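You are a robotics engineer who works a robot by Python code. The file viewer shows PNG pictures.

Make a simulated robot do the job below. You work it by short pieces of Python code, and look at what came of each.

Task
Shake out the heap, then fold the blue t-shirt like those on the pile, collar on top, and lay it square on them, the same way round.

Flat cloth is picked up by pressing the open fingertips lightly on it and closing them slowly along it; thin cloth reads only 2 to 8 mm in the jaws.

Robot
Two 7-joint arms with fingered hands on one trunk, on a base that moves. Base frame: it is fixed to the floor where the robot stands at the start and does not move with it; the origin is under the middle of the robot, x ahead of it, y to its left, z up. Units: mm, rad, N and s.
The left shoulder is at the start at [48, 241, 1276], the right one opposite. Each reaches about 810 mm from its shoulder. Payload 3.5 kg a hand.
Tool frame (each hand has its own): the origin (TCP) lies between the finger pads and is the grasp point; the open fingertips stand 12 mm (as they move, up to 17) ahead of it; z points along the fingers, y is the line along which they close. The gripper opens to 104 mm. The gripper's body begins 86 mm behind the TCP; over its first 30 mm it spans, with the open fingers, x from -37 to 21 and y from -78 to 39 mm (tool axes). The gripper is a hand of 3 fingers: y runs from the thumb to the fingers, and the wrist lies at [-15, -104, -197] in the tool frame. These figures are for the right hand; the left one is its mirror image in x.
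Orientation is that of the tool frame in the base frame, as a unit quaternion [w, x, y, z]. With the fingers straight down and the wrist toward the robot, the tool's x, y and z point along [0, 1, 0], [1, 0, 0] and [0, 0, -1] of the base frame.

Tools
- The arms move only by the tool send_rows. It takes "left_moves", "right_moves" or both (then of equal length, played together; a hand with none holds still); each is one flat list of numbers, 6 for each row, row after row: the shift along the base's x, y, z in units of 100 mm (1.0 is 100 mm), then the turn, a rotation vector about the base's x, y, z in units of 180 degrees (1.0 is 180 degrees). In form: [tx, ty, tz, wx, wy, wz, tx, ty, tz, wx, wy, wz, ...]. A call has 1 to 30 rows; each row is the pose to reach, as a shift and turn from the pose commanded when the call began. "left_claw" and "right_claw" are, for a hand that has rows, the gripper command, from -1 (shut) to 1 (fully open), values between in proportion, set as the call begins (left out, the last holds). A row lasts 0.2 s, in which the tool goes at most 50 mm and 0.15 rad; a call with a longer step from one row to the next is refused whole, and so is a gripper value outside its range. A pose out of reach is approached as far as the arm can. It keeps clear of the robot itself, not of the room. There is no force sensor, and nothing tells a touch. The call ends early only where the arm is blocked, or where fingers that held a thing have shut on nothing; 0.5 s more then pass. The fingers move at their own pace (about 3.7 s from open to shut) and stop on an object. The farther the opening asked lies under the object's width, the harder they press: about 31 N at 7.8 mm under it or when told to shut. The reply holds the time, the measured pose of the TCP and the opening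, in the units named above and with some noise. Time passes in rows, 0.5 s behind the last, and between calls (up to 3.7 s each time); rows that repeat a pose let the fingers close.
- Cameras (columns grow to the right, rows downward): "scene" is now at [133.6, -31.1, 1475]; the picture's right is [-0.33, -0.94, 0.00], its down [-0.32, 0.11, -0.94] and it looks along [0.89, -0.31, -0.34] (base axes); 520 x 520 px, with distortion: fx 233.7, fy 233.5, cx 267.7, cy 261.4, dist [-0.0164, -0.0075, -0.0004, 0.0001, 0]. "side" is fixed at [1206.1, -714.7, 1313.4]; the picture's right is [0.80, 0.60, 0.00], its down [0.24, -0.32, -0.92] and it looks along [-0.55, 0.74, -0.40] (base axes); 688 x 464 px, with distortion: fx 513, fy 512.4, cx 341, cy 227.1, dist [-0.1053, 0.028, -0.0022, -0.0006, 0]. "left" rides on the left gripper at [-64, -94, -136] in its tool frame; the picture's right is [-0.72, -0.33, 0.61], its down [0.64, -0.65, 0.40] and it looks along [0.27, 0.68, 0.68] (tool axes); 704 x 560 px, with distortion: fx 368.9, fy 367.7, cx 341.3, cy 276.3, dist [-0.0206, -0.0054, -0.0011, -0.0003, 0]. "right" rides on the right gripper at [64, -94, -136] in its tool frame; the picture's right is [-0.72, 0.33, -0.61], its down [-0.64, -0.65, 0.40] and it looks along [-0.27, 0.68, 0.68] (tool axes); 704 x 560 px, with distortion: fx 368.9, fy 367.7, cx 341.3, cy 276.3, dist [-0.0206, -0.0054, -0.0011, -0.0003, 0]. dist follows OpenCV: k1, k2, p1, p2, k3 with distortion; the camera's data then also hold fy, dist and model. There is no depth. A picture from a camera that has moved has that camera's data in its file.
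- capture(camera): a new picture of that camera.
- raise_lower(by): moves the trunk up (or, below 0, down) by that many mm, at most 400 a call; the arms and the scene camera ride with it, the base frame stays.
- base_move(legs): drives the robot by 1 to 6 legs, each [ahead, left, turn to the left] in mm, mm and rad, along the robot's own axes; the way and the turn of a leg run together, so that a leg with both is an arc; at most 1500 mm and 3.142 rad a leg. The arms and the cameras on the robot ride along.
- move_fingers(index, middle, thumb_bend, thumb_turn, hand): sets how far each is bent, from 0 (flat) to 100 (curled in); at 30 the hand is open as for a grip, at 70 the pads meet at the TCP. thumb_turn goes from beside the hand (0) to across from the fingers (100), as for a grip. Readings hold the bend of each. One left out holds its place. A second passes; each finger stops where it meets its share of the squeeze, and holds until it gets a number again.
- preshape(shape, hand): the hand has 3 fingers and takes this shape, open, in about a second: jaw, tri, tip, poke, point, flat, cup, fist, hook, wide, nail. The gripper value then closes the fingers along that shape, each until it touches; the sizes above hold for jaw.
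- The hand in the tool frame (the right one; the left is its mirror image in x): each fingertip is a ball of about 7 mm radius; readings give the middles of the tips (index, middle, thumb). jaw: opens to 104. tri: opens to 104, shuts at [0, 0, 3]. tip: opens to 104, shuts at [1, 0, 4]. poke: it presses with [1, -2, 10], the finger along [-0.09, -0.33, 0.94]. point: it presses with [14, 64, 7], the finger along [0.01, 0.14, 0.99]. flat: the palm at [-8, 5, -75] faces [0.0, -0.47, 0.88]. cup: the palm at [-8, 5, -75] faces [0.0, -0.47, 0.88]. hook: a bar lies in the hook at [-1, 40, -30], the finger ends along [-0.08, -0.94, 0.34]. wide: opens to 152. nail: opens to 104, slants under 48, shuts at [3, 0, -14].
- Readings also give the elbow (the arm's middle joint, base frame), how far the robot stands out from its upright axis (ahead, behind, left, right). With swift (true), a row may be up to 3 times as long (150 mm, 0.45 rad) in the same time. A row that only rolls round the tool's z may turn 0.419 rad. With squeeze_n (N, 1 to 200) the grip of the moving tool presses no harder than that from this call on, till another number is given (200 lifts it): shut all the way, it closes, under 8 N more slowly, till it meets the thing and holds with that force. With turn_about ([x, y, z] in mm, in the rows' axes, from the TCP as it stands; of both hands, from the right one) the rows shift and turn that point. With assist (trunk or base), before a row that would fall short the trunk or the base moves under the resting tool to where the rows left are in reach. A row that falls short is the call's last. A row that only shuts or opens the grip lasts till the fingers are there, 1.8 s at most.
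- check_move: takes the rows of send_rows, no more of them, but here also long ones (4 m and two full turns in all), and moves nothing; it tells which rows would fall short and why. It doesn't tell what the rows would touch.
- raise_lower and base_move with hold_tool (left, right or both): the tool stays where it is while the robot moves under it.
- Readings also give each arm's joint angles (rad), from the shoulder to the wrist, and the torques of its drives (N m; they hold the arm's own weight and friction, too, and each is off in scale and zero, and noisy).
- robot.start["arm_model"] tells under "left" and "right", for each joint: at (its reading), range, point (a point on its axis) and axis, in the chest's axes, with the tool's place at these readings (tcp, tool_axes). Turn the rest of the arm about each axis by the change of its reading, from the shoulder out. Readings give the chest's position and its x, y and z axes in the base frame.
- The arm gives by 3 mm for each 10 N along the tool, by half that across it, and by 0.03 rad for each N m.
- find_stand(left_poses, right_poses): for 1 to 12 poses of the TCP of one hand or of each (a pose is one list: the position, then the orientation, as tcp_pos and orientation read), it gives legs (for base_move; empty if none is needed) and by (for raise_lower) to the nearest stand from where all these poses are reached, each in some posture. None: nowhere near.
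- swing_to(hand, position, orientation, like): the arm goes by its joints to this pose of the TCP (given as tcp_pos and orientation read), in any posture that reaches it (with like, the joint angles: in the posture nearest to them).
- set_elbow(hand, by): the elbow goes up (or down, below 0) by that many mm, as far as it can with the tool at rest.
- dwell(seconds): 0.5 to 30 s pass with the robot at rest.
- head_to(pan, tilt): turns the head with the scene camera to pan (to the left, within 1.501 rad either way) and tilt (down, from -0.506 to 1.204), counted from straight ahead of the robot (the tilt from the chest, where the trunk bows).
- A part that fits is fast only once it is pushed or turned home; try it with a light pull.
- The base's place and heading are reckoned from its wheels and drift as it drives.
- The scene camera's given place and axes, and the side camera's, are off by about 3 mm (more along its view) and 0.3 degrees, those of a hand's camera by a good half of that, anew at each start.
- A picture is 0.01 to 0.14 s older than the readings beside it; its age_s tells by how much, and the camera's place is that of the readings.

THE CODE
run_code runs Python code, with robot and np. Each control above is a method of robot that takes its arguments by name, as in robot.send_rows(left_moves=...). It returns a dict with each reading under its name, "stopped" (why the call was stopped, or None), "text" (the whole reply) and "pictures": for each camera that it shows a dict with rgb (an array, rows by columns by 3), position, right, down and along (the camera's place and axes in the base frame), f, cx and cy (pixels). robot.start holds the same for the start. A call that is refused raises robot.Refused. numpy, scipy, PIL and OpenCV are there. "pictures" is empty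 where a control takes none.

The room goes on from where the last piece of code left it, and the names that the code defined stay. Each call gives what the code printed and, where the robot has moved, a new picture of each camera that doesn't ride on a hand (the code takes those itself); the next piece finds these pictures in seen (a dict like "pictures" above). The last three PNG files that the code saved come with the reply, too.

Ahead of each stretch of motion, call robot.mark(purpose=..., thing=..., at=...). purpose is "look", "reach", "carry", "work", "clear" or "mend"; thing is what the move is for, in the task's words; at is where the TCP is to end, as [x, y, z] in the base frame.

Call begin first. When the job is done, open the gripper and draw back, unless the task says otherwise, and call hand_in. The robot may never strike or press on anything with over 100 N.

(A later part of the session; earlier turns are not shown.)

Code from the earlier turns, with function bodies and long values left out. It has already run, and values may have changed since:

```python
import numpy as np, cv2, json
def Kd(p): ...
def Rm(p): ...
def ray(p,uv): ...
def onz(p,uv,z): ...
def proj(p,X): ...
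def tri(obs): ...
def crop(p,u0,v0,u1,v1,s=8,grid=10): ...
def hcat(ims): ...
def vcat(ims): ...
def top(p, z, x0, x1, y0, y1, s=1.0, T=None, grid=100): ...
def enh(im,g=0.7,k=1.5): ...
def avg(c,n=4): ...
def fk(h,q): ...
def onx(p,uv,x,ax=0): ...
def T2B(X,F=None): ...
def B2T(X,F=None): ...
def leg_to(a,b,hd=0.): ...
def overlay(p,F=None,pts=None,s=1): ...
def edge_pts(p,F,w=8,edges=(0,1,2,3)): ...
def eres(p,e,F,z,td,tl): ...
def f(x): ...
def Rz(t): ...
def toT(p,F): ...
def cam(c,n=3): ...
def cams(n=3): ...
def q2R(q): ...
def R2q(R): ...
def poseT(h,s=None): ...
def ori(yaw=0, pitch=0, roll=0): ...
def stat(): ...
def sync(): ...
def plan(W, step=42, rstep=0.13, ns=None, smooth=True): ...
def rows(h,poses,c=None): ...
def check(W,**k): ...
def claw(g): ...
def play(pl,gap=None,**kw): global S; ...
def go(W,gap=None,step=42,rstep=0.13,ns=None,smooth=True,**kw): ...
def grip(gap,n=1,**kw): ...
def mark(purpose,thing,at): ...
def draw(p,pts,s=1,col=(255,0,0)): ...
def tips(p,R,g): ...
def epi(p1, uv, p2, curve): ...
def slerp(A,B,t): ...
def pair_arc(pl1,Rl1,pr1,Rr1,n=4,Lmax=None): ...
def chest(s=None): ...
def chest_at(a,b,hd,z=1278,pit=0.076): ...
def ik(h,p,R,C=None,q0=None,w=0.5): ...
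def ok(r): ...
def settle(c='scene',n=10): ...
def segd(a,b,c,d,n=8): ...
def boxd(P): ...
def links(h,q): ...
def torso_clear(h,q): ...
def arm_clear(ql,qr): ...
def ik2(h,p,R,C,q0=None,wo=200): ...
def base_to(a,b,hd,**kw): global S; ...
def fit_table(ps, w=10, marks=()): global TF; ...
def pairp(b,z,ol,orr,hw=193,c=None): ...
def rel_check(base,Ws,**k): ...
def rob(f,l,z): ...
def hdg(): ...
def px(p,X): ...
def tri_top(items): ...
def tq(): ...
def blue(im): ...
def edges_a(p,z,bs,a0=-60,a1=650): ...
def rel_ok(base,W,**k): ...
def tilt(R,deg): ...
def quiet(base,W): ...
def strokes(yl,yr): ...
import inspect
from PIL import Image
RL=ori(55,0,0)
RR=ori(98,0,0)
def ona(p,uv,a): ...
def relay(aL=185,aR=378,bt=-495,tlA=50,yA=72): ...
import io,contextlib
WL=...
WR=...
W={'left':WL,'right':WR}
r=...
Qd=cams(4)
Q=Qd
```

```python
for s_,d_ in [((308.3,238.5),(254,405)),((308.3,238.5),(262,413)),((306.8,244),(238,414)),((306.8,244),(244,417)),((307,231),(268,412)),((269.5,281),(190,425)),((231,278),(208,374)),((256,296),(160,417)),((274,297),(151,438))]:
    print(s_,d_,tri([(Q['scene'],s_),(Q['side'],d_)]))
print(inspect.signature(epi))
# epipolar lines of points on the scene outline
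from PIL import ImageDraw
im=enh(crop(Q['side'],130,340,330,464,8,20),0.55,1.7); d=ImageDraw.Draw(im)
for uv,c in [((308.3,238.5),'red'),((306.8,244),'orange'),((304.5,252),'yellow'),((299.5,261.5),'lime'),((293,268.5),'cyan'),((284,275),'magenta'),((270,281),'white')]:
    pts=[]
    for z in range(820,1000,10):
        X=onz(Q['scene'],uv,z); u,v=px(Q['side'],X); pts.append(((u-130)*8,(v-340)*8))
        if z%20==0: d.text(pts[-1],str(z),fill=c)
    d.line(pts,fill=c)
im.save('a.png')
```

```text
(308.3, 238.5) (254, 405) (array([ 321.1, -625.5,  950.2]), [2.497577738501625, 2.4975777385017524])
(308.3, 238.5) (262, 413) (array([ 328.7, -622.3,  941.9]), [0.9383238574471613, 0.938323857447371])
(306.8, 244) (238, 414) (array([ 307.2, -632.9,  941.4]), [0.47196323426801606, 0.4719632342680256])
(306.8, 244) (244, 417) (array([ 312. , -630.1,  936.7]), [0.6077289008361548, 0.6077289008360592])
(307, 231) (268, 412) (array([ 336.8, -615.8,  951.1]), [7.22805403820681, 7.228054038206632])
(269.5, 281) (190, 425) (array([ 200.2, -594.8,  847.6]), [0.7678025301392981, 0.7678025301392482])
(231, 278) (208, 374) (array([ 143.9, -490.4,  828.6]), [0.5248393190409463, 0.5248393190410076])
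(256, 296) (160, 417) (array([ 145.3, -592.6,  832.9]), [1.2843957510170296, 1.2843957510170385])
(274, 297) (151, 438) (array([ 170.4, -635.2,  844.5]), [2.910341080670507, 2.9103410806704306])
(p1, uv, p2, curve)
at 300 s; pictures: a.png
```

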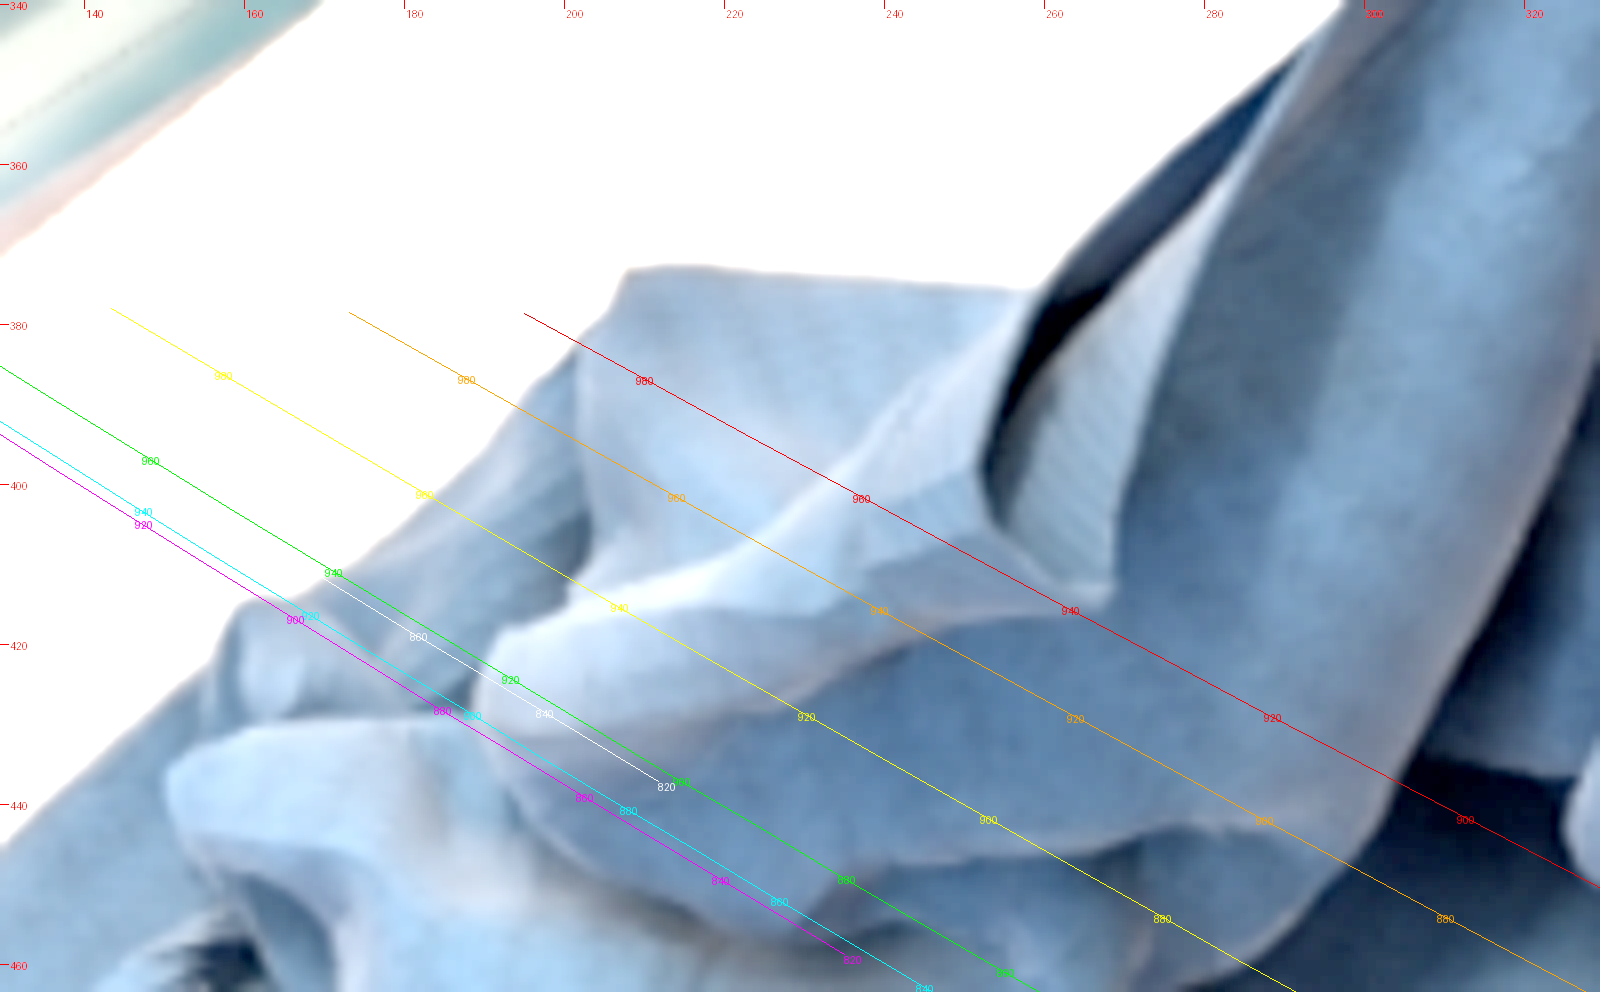

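```python
for uv,z in [((308.3,238.5),943),((306.8,244),938),((304.5,252),924),((299.5,261.5),908),((293,268.5),897),((284,275),873),((270,281),845)]:
    print(np.round(onz(Q['scene'],uv,z)))
print('front collar edge')
for uv in [(304,235),(299,231),(295,226),(292,219),(290.5,212)]:
    print(uv,epi(Q['scene'],uv,Q['side'],[(254,406),(252,398),(254,388),(259,377),(270,364),(283,353),(295,344),(312,316)]))
print('collar outer seam')
for uv in [(303,242),(298,238),(293,232),(289.5,223)]:
    print(uv,epi(Q['scene'],uv,Q['side'],[(238,414),(235,402),(245,388),(257,377),(270,363)]))
print('crease/outline')
for uv in [(288,235),(286,250),(284,262),(283,270)]:
    print(uv,epi(Q['scene'],uv,Q['side'],[(258,376),(245,388),(233,399),(222,408),(205,414),(192,419)]))
```

```text
[ 327. -624.  943.]
[ 310. -631.  938.]
[ 293. -638.  924.]
[ 269. -641.  908.]
[ 245. -639.  897.]
[ 228. -623.  873.]
[ 203. -594.  845.]
front collar edge
(304, 235) (array([ 315.4, -615.7,  957.7]), 0.04945222840727282, array([252.8, 393.9]))
(299, 231) (array([ 312.6, -600.1,  964.8]), 0.024845535634956305, array([258.4, 378.4]))
(295, 226) (array([ 315.8, -583.3,  971.2]), 0.09726844207704363, array([269.2, 365. ]))
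(292, 219) (array([ 325.8, -564.2,  980. ]), 0.0389717777710534, array([286.4, 350.5]))
(290.5, 212) (array([ 335. , -550.5,  992.3]), 0.15865683953731968, array([299.8, 336.1]))
collar outer seam
(303, 242) (array([ 299.4, -625.3,  948.5]), 0.0618119300555933, array([235., 402.]))
(298, 238) (array([ 299.7, -607.9,  952.5]), 0.09883844611425008, array([244.5, 388.7]))
(293, 232) (array([ 305.3, -585.8,  958. ]), 0.049717954355333896, array([260.3, 373.4]))
(289.5, 223) (array([ 312. , -570.7,  970.5]), 6.078519153908576, array([270., 363.]))
crease/outline
(288, 235) (array([ 296.5, -577. ,  946.4]), 1.297409806584155, array([258., 376.]))
(286, 250) (array([ 272. , -591.1,  916.7]), 0.05678203899728821, array([235.2, 397. ]))
(284, 262) (array([ 247.6, -605.3,  897.1]), 0.053739446125080345, array([211.5, 411.7]))
(283, 270) (array([ 228.7, -617.8,  888.8]), 0.016087407363552176, array([192.3, 418.9]))
at 300 s; pictures: none, as the robot has not moved
```

```python
n_=np.array([-0.6,-0.12,0.79]); n_/=np.linalg.norm(n_)
Pg=np.array([279,-620,919.])
def hand_R(az,el,k=1.0):
    z=np.array([np.cos(np.radians(el))*np.cos(np.radians(az)),np.cos(np.radians(el))*np.sin(np.radians(az)),-np.sin(np.radians(el))])
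    up=np.array([0,0,1.]); y0=up-z*(up@z); y0/=np.linalg.norm(y0)
    y1=n_-z*(n_@z); y1/=np.linalg.norm(y1)
    y=y0*(1-k)+y1*k; y/=np.linalg.norm(y)
    return np.column_stack([np.cross(y,z),y,z])
print(type(RL), np.round(RL if isinstance(RL,np.ndarray) else RL.as_matrix(),2))
def chk(W):
    buf=io.StringIO()
    with contextlib.redirect_stdout(buf): r=check(W)
    return ' | '.join(l[:200] for l in buf.getvalue().split('\n') if l and 'fingertips' not in l)
for az in (60,75,90):
    for el in (30,45,55):
        for k in (0.5,1.0):
            M=hand_R(az,el,k); Rr=M if isinstance(RL,np.ndarray) else type(RL).from_matrix(M)
            z=M[:,2]
            print(az,el,k,'y.n %.2f'%(M[:,1]@n_),'wrist',np.round(Pg+M@np.array([15,-104,-197])),chk({'left':[(np.array([190,-640,1040.]),tilt(ori(55,0,0),35)),(Pg-70*z,Rr),(Pg,Rr)]}))
```

```text
<class 'numpy.ndarray'> [[-0.8  0.6  0. ]
 [ 0.6  0.8  0. ]
 [ 0.   0.  -1. ]]
60 30 0.5 y.n 0.62 wrist [ 190. -824.  929.] 13 rows: left hand would fall short: row 11, 12, 13 (row 11: joint 2 at its end (1 is at the shoulder); short by 19.0 mm and 0.122 rad; the last pose is in reach with the trunk moved by -100.0 mm; wit
60 30 1.0 y.n 0.67 wrist [ 225. -835.  943.] 15 rows: left hand would fall short: row 11, 12, 13, 14, 15 (row 11: joint 2, 6 at its end (1 is at the shoulder); short by 13.0 mm and 0.122 rad; no clear posture reaches the last pose from here; it 
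60 45 0.5 y.n 0.46 wrist [ 208. -820.  989.] 13 rows: left hand would fall short: row 10, 11, 12, 13 (row 10: joint 2, 6 at its end (1 is at the shoulder); short by 5.0 mm and 0.035 rad; no clear posture reaches the last pose from here; it does 
60 45 1.0 y.n 0.53 wrist [ 257. -822. 1012.] 16 rows: left hand would fall short: row 9, 10, 11, 12, 13, 14, 15, 16 (row 9: the arm would meet the other arm; short by 4.0 mm and 0.052 rad; no clear posture reaches the last pose from here; it doe
60 55 0.5 y.n 0.38 wrist [ 230. -809. 1028.] 13 rows: left hand would fall short: row 8, 9, 10, 11, 12, 13 (row 8: the arm would meet the other arm; short by 4.0 mm and 0.035 rad; no clear posture reaches the last pose from here; it does with th
60 55 1.0 y.n 0.48 wrist [ 289. -795. 1057.] 18 rows: left hand would fall short: row 9, 10, 11, 12, 13, 14, 15, 16, 17, 18 (row 9: the arm would meet the other arm; short by 8.0 mm and 0.157 rad; no clear posture reaches the last pose from here
75 30 0.5 y.n 0.72 wrist [ 247. -841.  929.] 14 rows: left hand would fall short: row 8, 9, 10, 11, 12, 13, 14 (row 8: joint 2, 6 at its end (1 is at the shoulder); short by 16.0 mm and 0.122 rad; no clear posture reaches the last pose from here
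75 30 1.0 y.n 0.78 wrist [ 285. -842.  945.] 16 rows: left hand would fall short: row 8, 9, 10, 11, 12, 13, 14, 15, 16 (row 8: joint 2, 6 at its end (1 is at the shoulder); short by 12.0 mm and 0.122 rad; no clear posture reaches the last pose f
75 45 0.5 y.n 0.58 wrist [ 259. -831.  988.] 14 rows: left hand would fall short: row 8, 9, 10, 11, 12, 13, 14 (row 8: joint 2, 6 at its end (1 is at the shoulder); short by 8.0 mm and 0.07 rad; no clear posture reaches the last pose from here; 
75 45 1.0 y.n 0.66 wrist [ 306. -823. 1009.] 17 rows: left hand would fall short: row 8, 9, 10, 11, 12, 13, 14, 15, 16, 17 (row 8: joint 2, 6 at its end (1 is at the shoulder); short by 6.0 mm and 0.07 rad; no clear posture reaches the last pose
75 55 0.5 y.n 0.50 wrist [ 273. -816. 1026.] 14 rows: left hand would fall short: row 8, 9, 10, 11, 12, 13, 14 (row 8: the arm would meet the other arm; short by 11.0 mm and 0.105 rad; no clear posture reaches the last pose from here; it does wi
75 55 1.0 y.n 0.60 wrist [ 325. -795. 1049.] 19 rows: left hand would fall short: row 8, 9, 10, 11, 12, 13, 14, 15, 16, 17, 18, 19 (row 8: joint 2, 6 at its end (1 is at the shoulder); short by 4.0 mm and 0.052 rad; no clear posture reaches the 
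90 30 0.5 y.n 0.80 wrist [ 304. -842.  929.] 15 rows: left hand would fall short: row 7, 8, 9, 10, 11, 12, 13, 14, 15 (row 7: joint 2, 6 at its end (1 is at the shoulder); short by 11.0 mm and 0.07 rad; no clear posture reaches the last pose fro
90 30 1.0 y.n 0.87 wrist [ 340. -833.  944.] 18 rows: left hand would fall short: row 7, 8, 9, 10, 11, 12, 13, 14, 15, 16, 17, 18 (row 7: joint 2, 6 at its end (1 is at the shoulder); short by 5.0 mm and 0.035 rad; no clear posture reaches the l
90 45 0.5 y.n 0.69 wrist [ 311. -830.  987.] 15 rows: left hand would fall short: row 7, 8, 9, 10, 11, 12, 13, 14, 15 (row 7: joint 2, 6 at its end (1 is at the shoulder); short by 7.0 mm and 0.052 rad; no clear posture reaches the last pose fro
90 45 1.0 y.n 0.77 wrist [ 351. -813. 1004.] 18 rows: left hand would fall short: row 8, 9, 10, 11, 12, 13, 14, 15, 16, 17, 18 (row 8: joint 2, 6 at its end (1 is at the shoulder); short by 14.0 mm and 0.14 rad; no clear posture reaches the last
90 55 0.5 y.n 0.61 wrist [ 317. -813. 1024.] 15 rows: left hand would fall short: row 7, 8, 9, 10, 11, 12, 13, 14, 15 (row 7: joint 2, 6 at its end (1 is at the shoulder); short by 5.0 mm and 0.052 rad; no clear posture reaches the last pose fro
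90 55 1.0 y.n 0.70 wrist [ 361. -787. 1043.] 19 rows: left hand would fall short: row 8, 9, 10, 11, 12, 13, 14, 15, 16, 17, 18, 19 (row 8: joint 2, 6 at its end (1 is at the shoulder); short by 10.0 mm and 0.122 rad; no clear posture reaches the
at 300 s; pictures: scene, side
```

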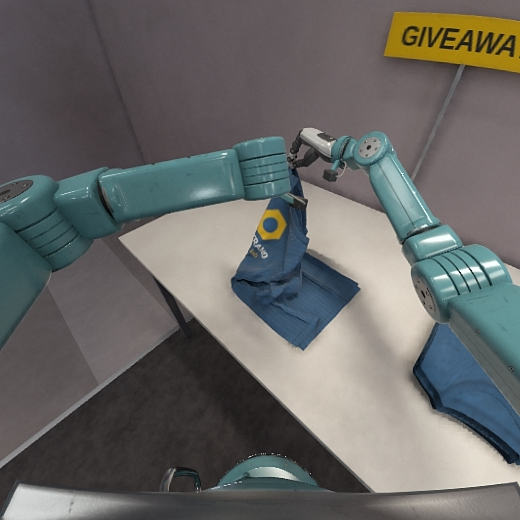

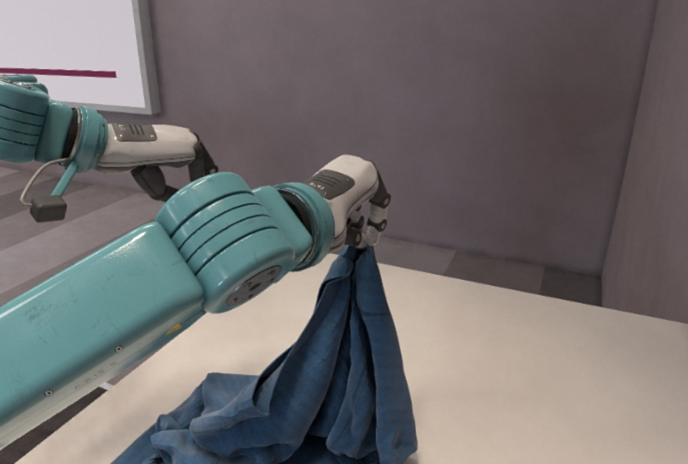

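```python
w_=np.array([0.0,0.99,0.15]); w_-=n_*(w_@n_); w_/=np.linalg.norm(w_)
res=[]
for yaw in (-45,-30,-15,0,15,30):
    for pit in (-30,-15,0):
        for tl_ in (30,45,60):
            M=tilt(ori(yaw,pit,0),tl_); z=M[:,2]; y=M[:,1]
            if z@w_<0.35 or abs(y@n_)<0.55: continue
            s=chk({'left':[(np.array([200,-640,1040.]),tilt(ori(25,0,0),35)),(Pg-70*z,M),(Pg,M)]})
            print(yaw,pit,tl_,'y.n %.2f z.w %.2f z.n %.2f'%(y@n_,z@w_,z@n_),'wrist',np.round(Pg+M@np.array([15,-104,-197])),s[:130])
```

```text
-45 -30 30 y.n -0.92 z.w 0.64 z.n -0.33 wrist [ 296. -727. 1114.] 17 rows: left hand would fall short: row 11, 12, 13, 14, 15, 16, 17 (row 11: joint 2 at its end (1 is at the shoulder); short by 1
-45 -30 45 y.n -0.98 z.w 0.80 z.n -0.18 wrist [ 296. -774. 1080.] 17 rows: left hand would fall short: row 10, 11, 12, 13, 14, 15, 16, 17 (row 10: joint 2 at its end (1 is at the shoulder); short 
-45 -30 60 y.n -1.00 z.w 0.90 z.n 0.00 wrist [ 296. -810. 1034.] 17 rows: left hand would fall short: row 9, 10, 11, 12, 13, 14, 15, 16, 17 (row 9: joint 2 at its end (1 is at the shoulder); shor
-45 -15 30 y.n -0.80 z.w 0.52 z.n -0.56 wrist [ 255. -689. 1130.] 16 rows: left hand would fall short: row 12, 13, 14, 15, 16 (row 12: joint 2 at its end (1 is at the shoulder); short by 4.0 mm an
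-45 -15 45 y.n -0.90 z.w 0.72 z.n -0.43 wrist [ 255. -741. 1105.] 16 rows: left hand would fall short: row 11, 12, 13, 14, 15, 16 (row 11: joint 2 at its end (1 is at the shoulder); short by 8.0 m
-45 -15 60 y.n -0.97 z.w 0.87 z.n -0.26 wrist [ 255. -785. 1067.] 17 rows: left hand would fall short: row 10, 11, 12, 13, 14, 15, 16, 17 (row 10: joint 2 at its end (1 is at the shoulder); short 
-45 0 30 y.n -0.63 z.w 0.36 z.n -0.74 wrist [ 216. -646. 1132.] 16 rows: every row is in reach
-45 0 45 y.n -0.76 z.w 0.59 z.n -0.64 wrist [ 216. -700. 1118.] 16 rows: every row is in reach
-45 0 60 y.n -0.87 z.w 0.78 z.n -0.50 wrist [ 216. -749. 1090.] 16 rows: left hand would fall short: row 13, 14, 15 (row 13: joint 2 at its end (1 is at the shoulder); short by 6.0 mm and 0.07 r
-30 -30 30 y.n -0.95 z.w 0.55 z.n -0.31 wrist [ 294. -724. 1116.] 15 rows: left hand would fall short: row 9, 10, 11, 12, 13, 14, 15 (row 9: joint 2 at its end (1 is at the shoulder); short by 5.0
-30 -30 45 y.n -0.98 z.w 0.71 z.n -0.18 wrist [ 294. -771. 1083.] 15 rows: left hand would fall short: row 9, 10, 11, 12, 13, 14, 15 (row 9: joint 2 at its end (1 is at the shoulder); short by 17.
-30 -30 60 y.n -0.97 z.w 0.83 z.n -0.02 wrist [ 294. -808. 1038.] 15 rows: left hand would fall short: row 8, 9, 10, 11, 12, 13, 14, 15 (row 8: joint 2 at its end (1 is at the shoulder); short by 
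-30 -15 30 y.n -0.84 z.w 0.47 z.n -0.55 wrist [ 244. -696. 1126.] 14 rows: left hand would fall short: row 11, 12, 13, 14 (row 11: joint 2 at its end (1 is at the shoulder); short by 10.0 mm and 0
-30 -15 45 y.n -0.90 z.w 0.68 z.n -0.43 wrist [ 244. -747. 1099.] 14 rows: left hand would fall short: row 10, 11, 12, 13, 14 (row 10: joint 2 at its end (1 is at the shoulder); short by 13.0 mm a
-30 -15 60 y.n -0.93 z.w 0.84 z.n -0.27 wrist [ 244. -789. 1060.] 15 rows: left hand would fall short: row 9, 10, 11, 12, 13, 14, 15 (row 9: joint 2 at its end (1 is at the shoulder); short by 5.0
-30 0 30 y.n -0.67 z.w 0.36 z.n -0.74 wrist [ 196. -662. 1122.] 14 rows: every row is in reach
-30 0 45 y.n -0.76 z.w 0.59 z.n -0.64 wrist [ 196. -713. 1104.] 14 rows: every row is in reach
-30 0 60 y.n -0.83 z.w 0.78 z.n -0.50 wrist [ 196. -758. 1074.] 15 rows: every row is in reach
-15 -30 30 y.n -0.94 z.w 0.44 z.n -0.32 wrist [ 291. -721. 1118.] 13 rows: left hand would fall short: row 8, 9, 10, 11, 12, 13 (row 8: joint 2 at its end (1 is at the shoulder); short by 6.0 mm a
-15 -30 45 y.n -0.93 z.w 0.62 z.n -0.21 wrist [ 291. -769. 1085.] 13 rows: left hand would fall short: row 8, 9, 10, 11, 12, 13 (row 8: joint 2 at its end (1 is at the shoulder); short by 19.0 mm 
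-15 -30 60 y.n -0.89 z.w 0.76 z.n -0.06 wrist [ 291. -807. 1041.] 14 rows: left hand would fall short: row 8, 9, 10, 11, 12, 13, 14 (row 8: joint 2 at its end (1 is at the shoulder); short by 19.0
-15 -15 30 y.n -0.83 z.w 0.41 z.n -0.55 wrist [ 235. -705. 1121.] 12 rows: left hand would fall short: row 9, 10, 11, 12 (row 9: joint 2 at its end (1 is at the shoulder); short by 4.0 mm and 0.01
-15 -15 45 y.n -0.85 z.w 0.63 z.n -0.44 wrist [ 235. -754. 1092.] 12 rows: left hand would fall short: row 9, 10, 11, 12 (row 9: joint 2 at its end (1 is at the shoulder); short by 22.0 mm and 0.1
-15 -15 60 y.n -0.85 z.w 0.80 z.n -0.29 wrist [ 235. -794. 1051.] 13 rows: left hand would fall short: row 8, 9, 10, 11, 12, 13 (row 8: joint 2 at its end (1 is at the shoulder); short by 6.0 mm a
-15 0 30 y.n -0.66 z.w 0.36 z.n -0.74 wrist [ 182. -683. 1110.] 13 rows: every row is in reach
-15 0 45 y.n -0.70 z.w 0.59 z.n -0.64 wrist [ 182. -730. 1088.] 12 rows: every row is in reach
-15 0 60 y.n -0.74 z.w 0.78 z.n -0.50 wrist [ 182. -770. 1053.] 13 rows: every row is in reach
0 -30 45 y.n -0.84 z.w 0.51 z.n -0.26 wrist [ 287. -767. 1087.] 12 rows: left hand would fall short: row 7, 8, 9, 10, 11, 12 (row 7: joint 2 at its end (1 is at the shoulder); short by 4.0 mm an
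0 -30 60 y.n -0.77 z.w 0.68 z.n -0.13 wrist [ 287. -805. 1043.] 12 rows: left hand would fall short: row 7, 8, 9, 10, 11, 12 (row 7: joint 2 at its end (1 is at the shoulder); short by 16.0 mm a
0 -15 30 y.n -0.77 z.w 0.35 z.n -0.56 wrist [ 230. -716. 1115.] 12 rows: left hand would fall short: row 10, 11 (row 10: joint 2 at its end (1 is at the shoulder); short by 19.0 mm and 0.105 rad
0 -15 45 y.n -0.75 z.w 0.57 z.n -0.47 wrist [ 230. -763. 1083.] 10 rows: left hand would fall short: row 7, 8, 9, 10 (row 7: joint 2 at its end (1 is at the shoulder); short by 12.0 mm and 0.035
0 -15 60 y.n -0.71 z.w 0.75 z.n -0.33 wrist [ 230. -801. 1041.] 11 rows: left hand would fall short: row 7, 8, 9, 10, 11 (row 7: joint 2 at its end (1 is at the shoulder); short by 9.0 mm and 0.
0 0 30 y.n -0.60 z.w 0.36 z.n -0.74 wrist [ 175. -706. 1097.] 11 rows: every row is in reach
0 0 45 y.n -0.60 z.w 0.59 z.n -0.64 wrist [ 175. -749. 1069.] 10 rows: every row is in reach
0 0 60 y.n -0.60 z.w 0.78 z.n -0.50 wrist [ 175. -783. 1030.] 11 rows: every row is in reach
15 -30 45 y.n -0.72 z.w 0.41 z.n -0.33 wrist [ 283. -766. 1088.] 11 rows: left hand would fall short: row 7, 8, 9, 10, 11 (row 7: joint 2 at its end (1 is at the shoulder); short by 18.0 mm and 0
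15 -30 60 y.n -0.61 z.w 0.60 z.n -0.22 wrist [ 283. -804. 1045.] 11 rows: left hand would fall short: row 7, 8, 9, 10, 11 (row 7: joint 2 at its end (1 is at the shoulder); short by 30.0 mm and 0
15 -15 45 y.n -0.61 z.w 0.52 z.n -0.50 wrist [ 227. -772. 1074.] 10 rows: left hand would fall short: row 7, 8, 9, 10 (row 7: joint 2 at its end (1 is at the shoulder); short by 13.0 mm and 0.035
at 300 s; pictures: scene, side
```

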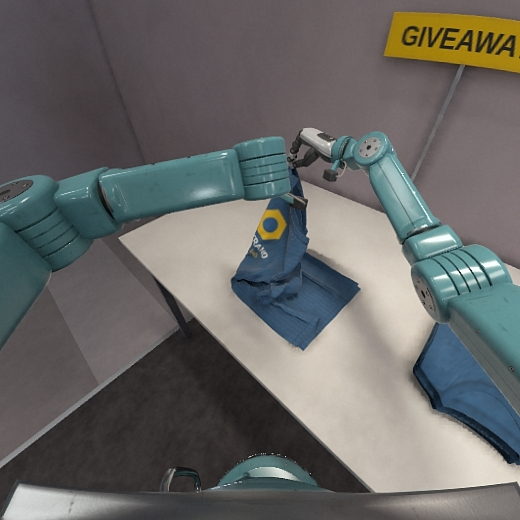

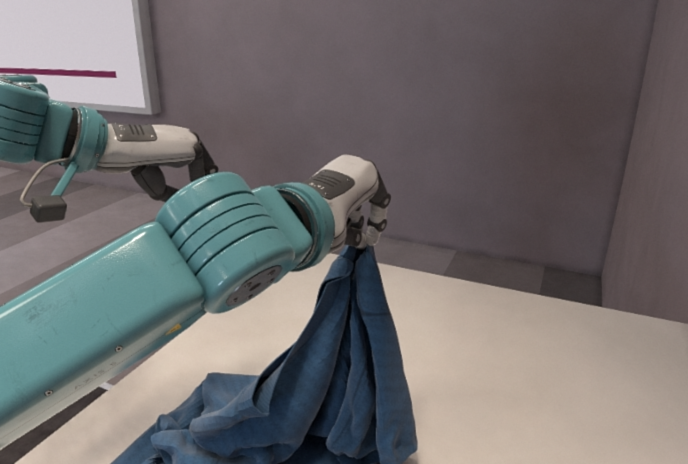

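```python
Mg=tilt(ori(-28,0,0),56); zg=Mg[:,2]
pre=Pg-np.array([0,58,-18.])
W={'left':[(np.array([190,-630,1050.]),tilt(ori(15,0,0),42)),(np.array([250,-685,975.]),tilt(ori(-20,0,0),54)),(pre,Mg)]}
s=chk({'left':W['left']+[(Pg,Mg)]}); print(s)
if 'every row' in s:
    mark('mend','blue t-shirt: take the slipped shoulder again',Pg)
    r=go(W,gap={'left':56},step=38); stat()
    Q=cams(3)
    enh(Image.fromarray(Q['left']['rgb']).resize((1408,1120),Image.BICUBIC),0.6,1.5).save('a.png')
    enh(crop(Q['side'],130,230,430,464,4,20),0.55,1.7).save('b.png')
```

```text
15 rows: every row is in reach
t 302.7 stopped None base [-228.3 -976.3] 42.3 chest [-192.2 -943.5 1206.7] pitch 0.07 -0.127
left [ 278.7 -677.9  937.6] z [0.0, 0.83, -0.56] y [0.88, -0.26, -0.39] gap 56.8 q [1.43, -0.38, -1.6, 0.92, 0.51, -1.33, -0.06] tq [12.81, -0.69, 5.12, 0.14, -0.42, 0.19, 0.02] elb [ -54.  -679.6 1133. ]
right [ 378.8 -505.1 1103.2] z [-0.0, 0.67, -0.75] y [0.2, 0.73, 0.65] gap 0.0 q [1.29, 0.13, -0.44, 0.85, 1.2, -0.71, -0.54] tq [15.59, -0.41, 3.07, 4.76, 0.56, 0.79, 0.14] elb [ 213.  -933.6 1108. ]
at 303 s; pictures: scene, side, a.png, b.png
```

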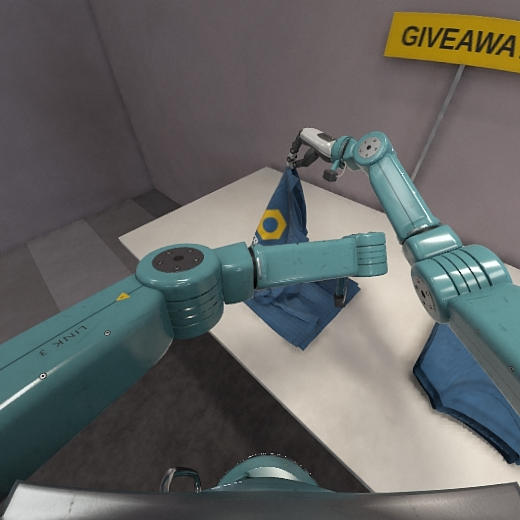

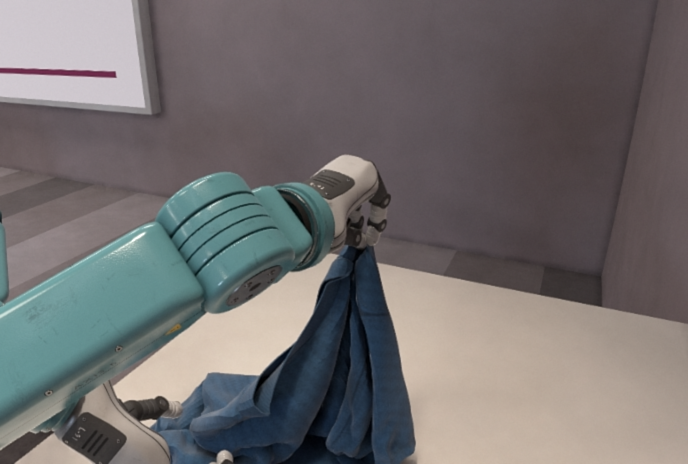

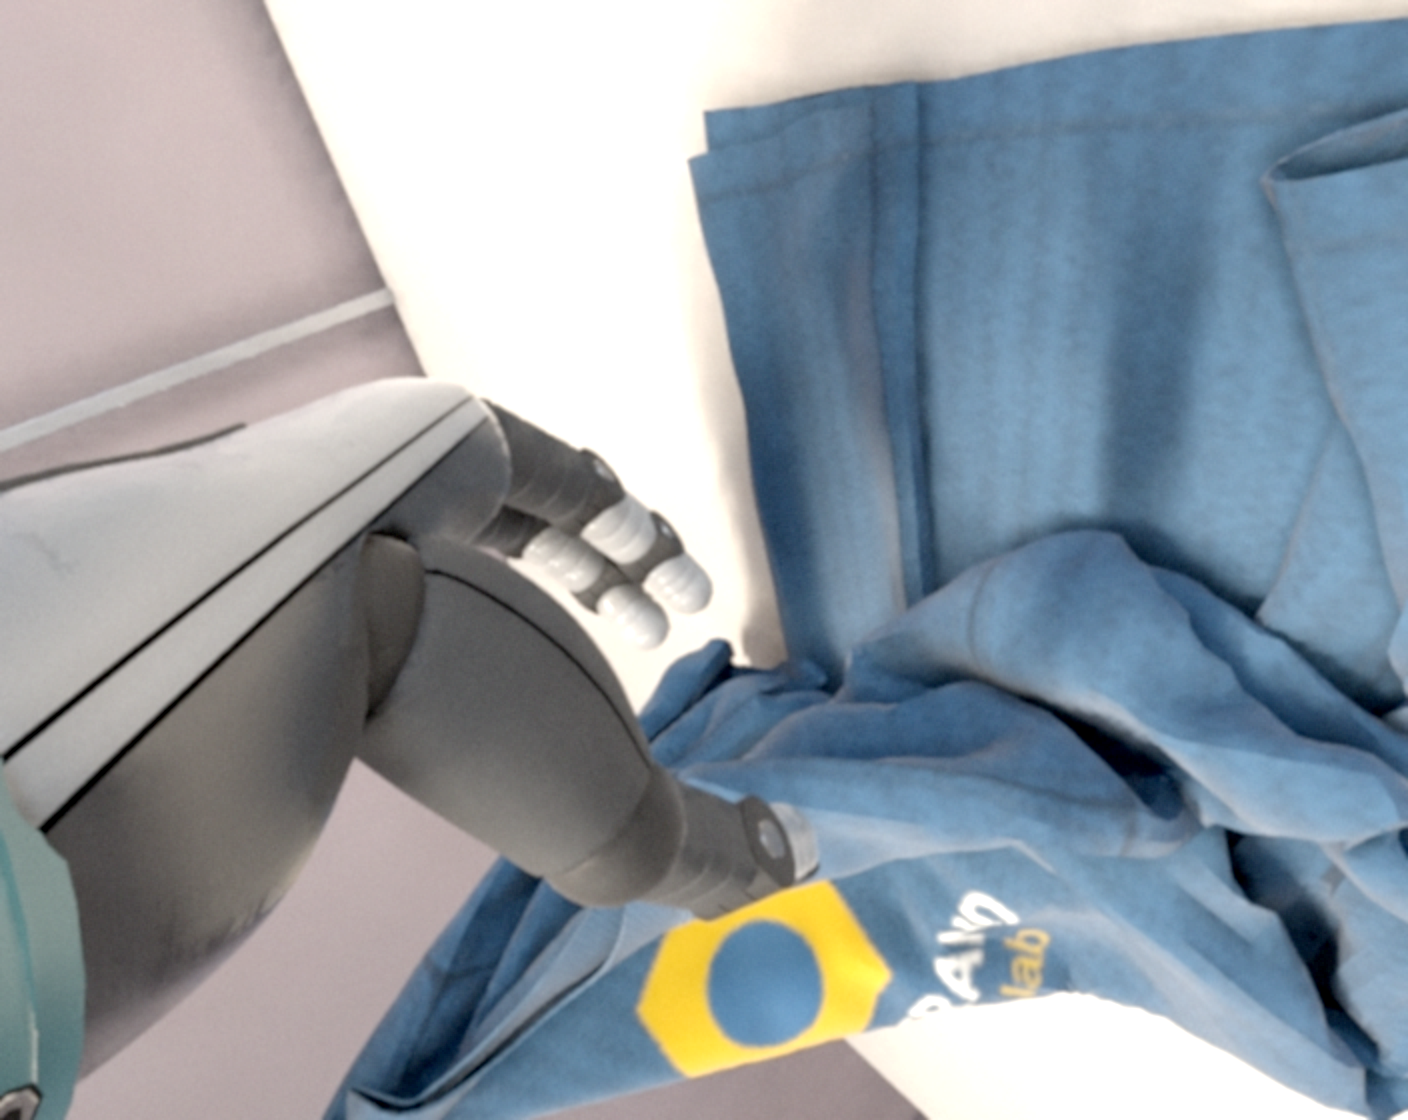

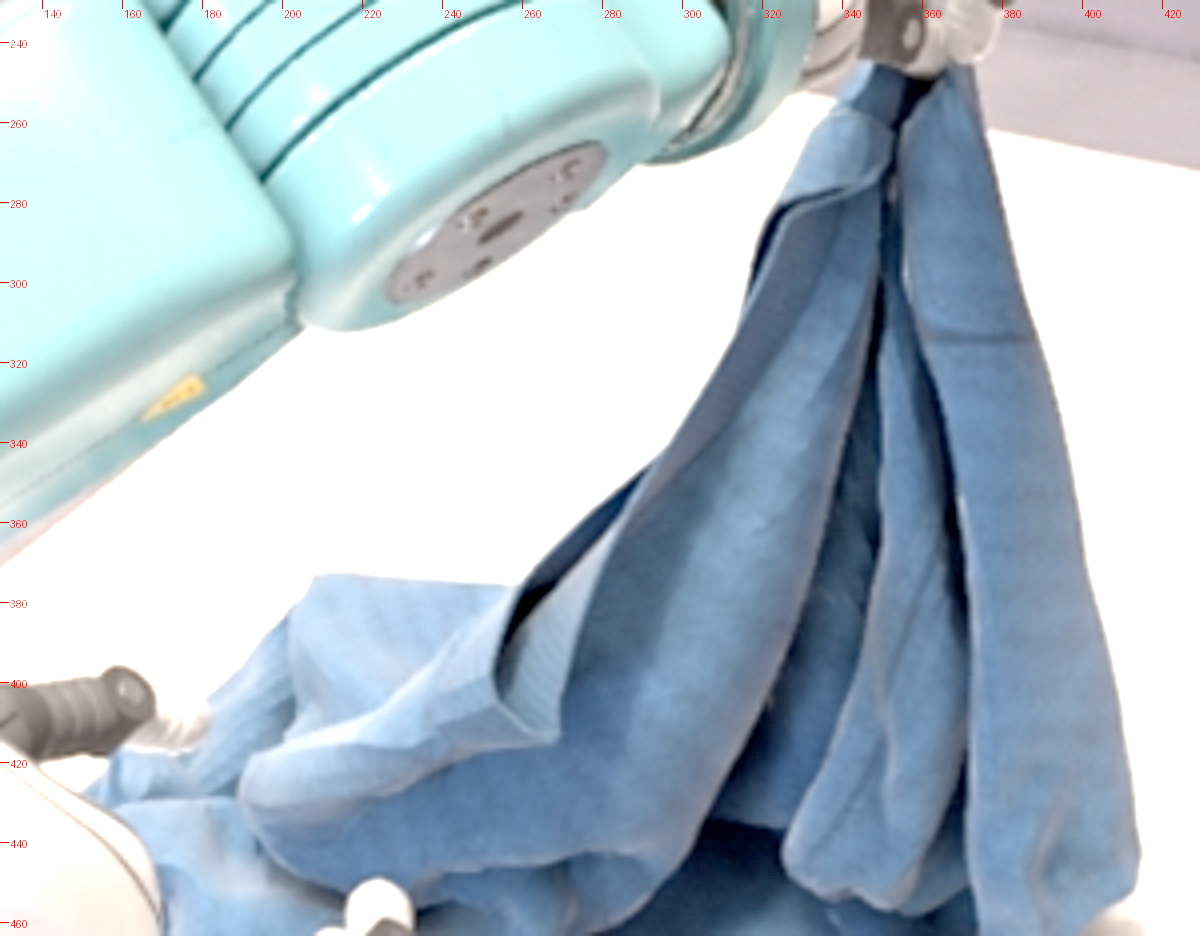

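```python
seam=np.array([[327,-624,943],[310,-631,938],[293,-638,924],[269,-641,908],[245,-639,897],[228,-623,873],[203,-594,845.]])
def overlay(p,box,s,groups,g=0.6):
    u0,v0,u1,v1=box
    im=enh(crop(p,u0,v0,u1,v1,s,20),g,1.6); d=ImageDraw.Draw(im)
    for pts,c in groups:
        for X in pts:
            u,v=px(p,np.array(X,float)); u=(u-u0+.5)*s; v=(v-v0+.5)*s; d.ellipse([u-5,v-5,u+5,v+5],outline=c,width=2)
    return im
T=tips(Pg,Mg,56); print(np.round(T))
overlay(Q['left'],(280,260,640,520),4,[(seam,'red'),(T,'lime'),([Pg],'yellow')]).save('a.png')
overlay(Q['side'],(140,350,330,464),6,[(seam,'red'),(T,'lime'),([Pg],'yellow')]).save('b.png')
```

```text
[[ 248. -608.  931.]
 [ 279. -620.  919.]
 [ 310. -627.  904.]]
at 303 s; pictures: a.png, b.png
```

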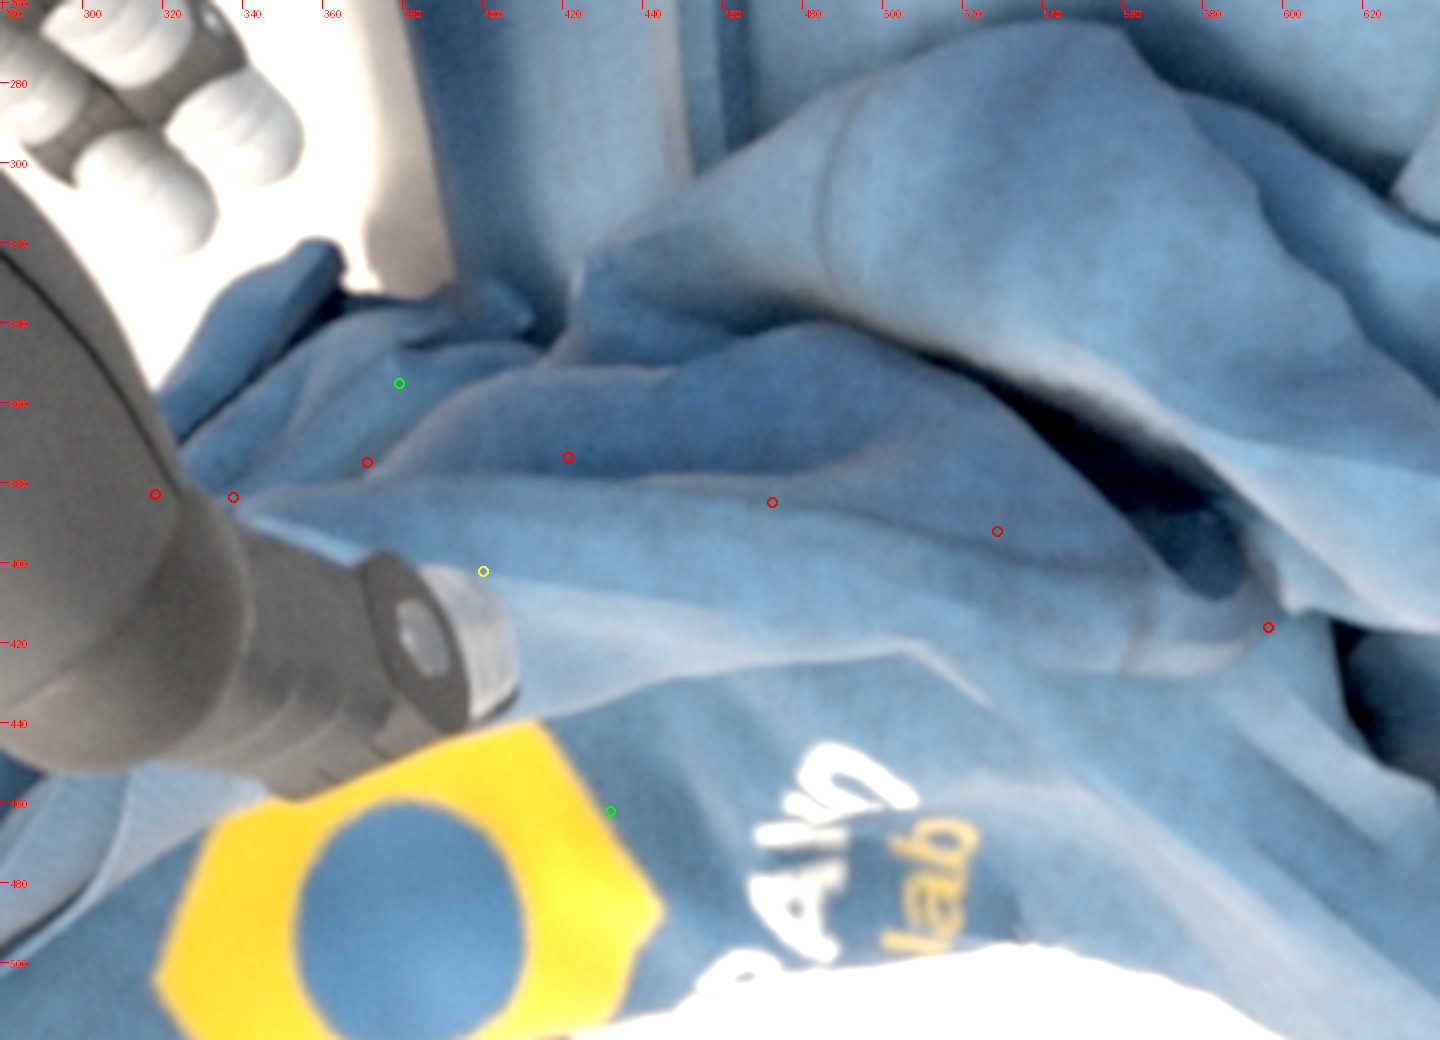

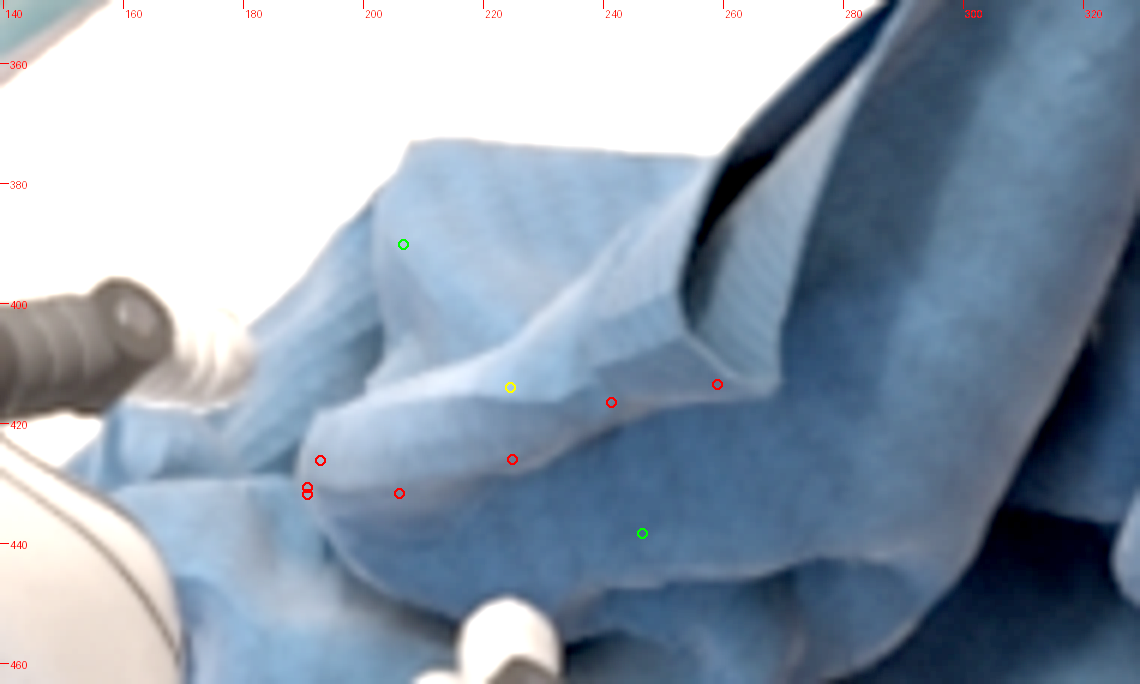

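```python
Pg=np.array([275,-617,915.])
r=go({'left':[(np.array([277,-648,920.]),Mg),(Pg,Mg)]},step=20)
Qe=cams(1)
grip({'left':0},n=2); stat()
Q=cams(2)
hcat([enh(crop(Qe['left'],220,200,560,500,3,0),0.6,1.5),enh(crop(Q['left'],220,200,560,500,3,0),0.6,1.5)]).save('a.png')
enh(crop(Q['side'],130,330,330,464,6,20),0.55,1.7).save('b.png')
```

```text
t 308.1 stopped None base [-228.2 -976.3] 42.3 chest [-191.8 -943.3 1206.6] pitch 0.07 -0.127
left [ 275.1 -617.7  914.8] z [0.0, 0.83, -0.56] y [0.88, -0.26, -0.39] gap 0.0 q [1.4, -0.26, -1.61, 0.94, 0.49, -1.23, -0.1] tq [14.11, -0.82, 5.06, 0.86, -0.24, 0.11, 0.06] elb [ -68.2 -646.1 1121. ]
right [ 379.1 -505.  1102.7] z [0.0, 0.67, -0.75] y [0.2, 0.73, 0.65] gap 0.0 q [1.29, 0.12, -0.44, 0.85, 1.2, -0.71, -0.54] tq [16.06, 0.09, 2.9, 4.84, 0.55, 0.79, 0.16] elb [ 213.  -933.6 1108. ]
at 309 s; pictures: scene, side, b.png
```

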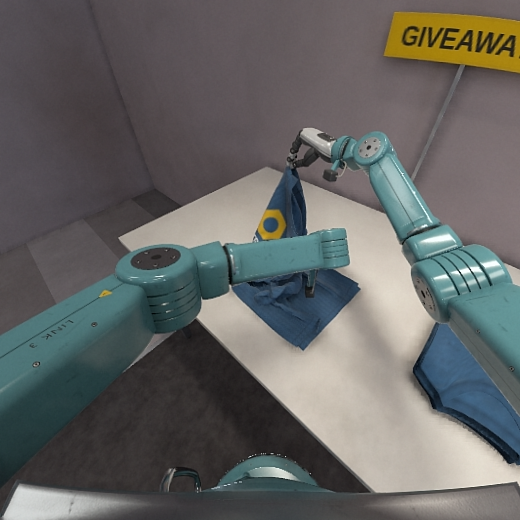

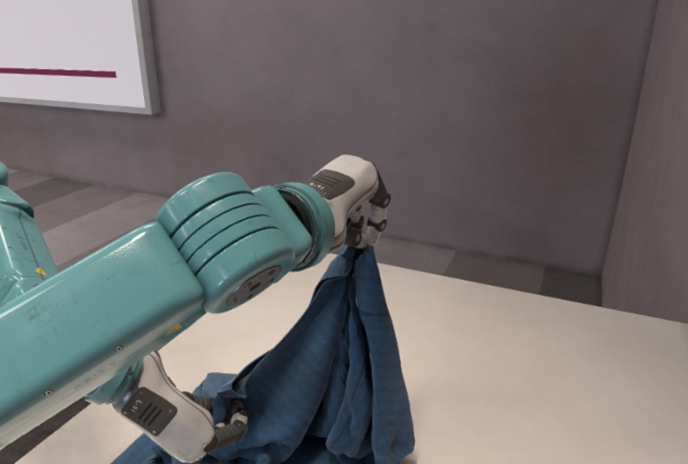

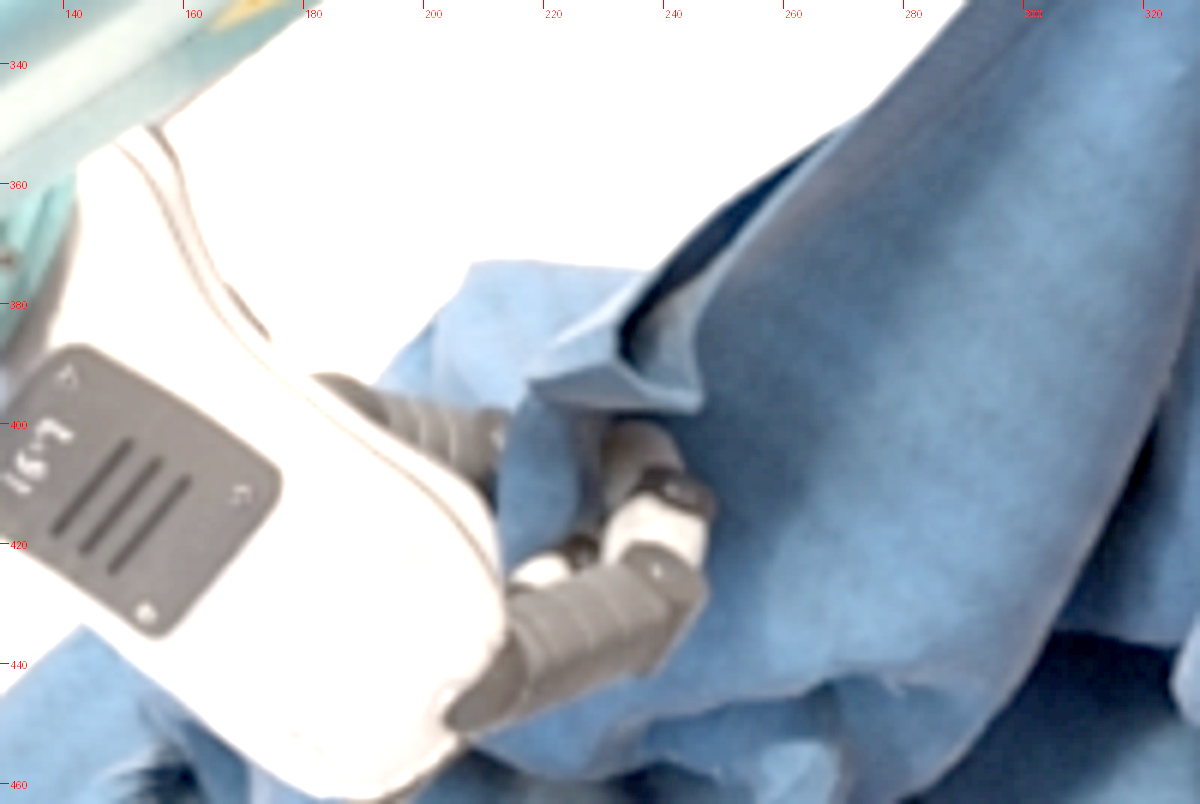

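```python
RLh=tilt(ori(-50,0,0),15); RRh=tilt(ori(74,0,0),42)
W={'left':[(np.array([218,-572,985.]),tilt(ori(-36,0,0),42)),(np.array([170,-525,1055.]),tilt(ori(-45,0,0),25)),(np.array([146,-503,1103.]),RLh)],
   'right':[(np.array([378,-504,1107.]),tilt(ori(77,0,0),42)),(np.array([372,-503,1116.]),RRh),(np.array([361,-502,1120.]),RRh)]}
s=chk(W); print(s)
if 'every row' in s:
    mark('mend','blue t-shirt: lay the top half again',[146,-503,1103])
    r=go(W,step=28); stat()
    Q=cams(3)
    hcat([enh(Image.fromarray(Q['left']['rgb'])),enh(Image.fromarray(Q['right']['rgb']))]).save('a.png')
    enh(crop(Q['scene'],190,140,380,360,5,10),0.6,1.6).save('b.png')
    enh(crop(Q['side'],110,200,430,464,4,20),0.55,1.7).save('c.png')
```

```text
8 rows: every row is in reach
t 311.7 stopped None base [-228.2 -976.3] 42.3 chest [-192.  -943.6 1207.3] pitch 0.07 -0.126
left [ 145.5 -504.5 1103.3] z [0.01, 0.26, -0.97] y [0.64, -0.74, -0.19] gap 0.0 q [1.65, 0.3, -1.03, 1.09, 1.52, -1.6, -0.9] tq [16.86, 1.01, 5.29, 1.05, 0.45, 0.36, 0.14] elb [-165.4 -504.  1206. ]
right [ 360.9 -502.3 1120.2] z [0.0, 0.67, -0.74] y [0.27, 0.71, 0.65] gap 0.0 q [1.26, 0.13, -0.48, 1.0, 1.02, -0.72, -0.25] tq [15.2, 0.14, 2.86, 4.64, 0.33, 0.9, 0.19] elb [ 212.  -937.5 1099.9]
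at 313 s; pictures: scene, side, a.png, b.png, c.png
```

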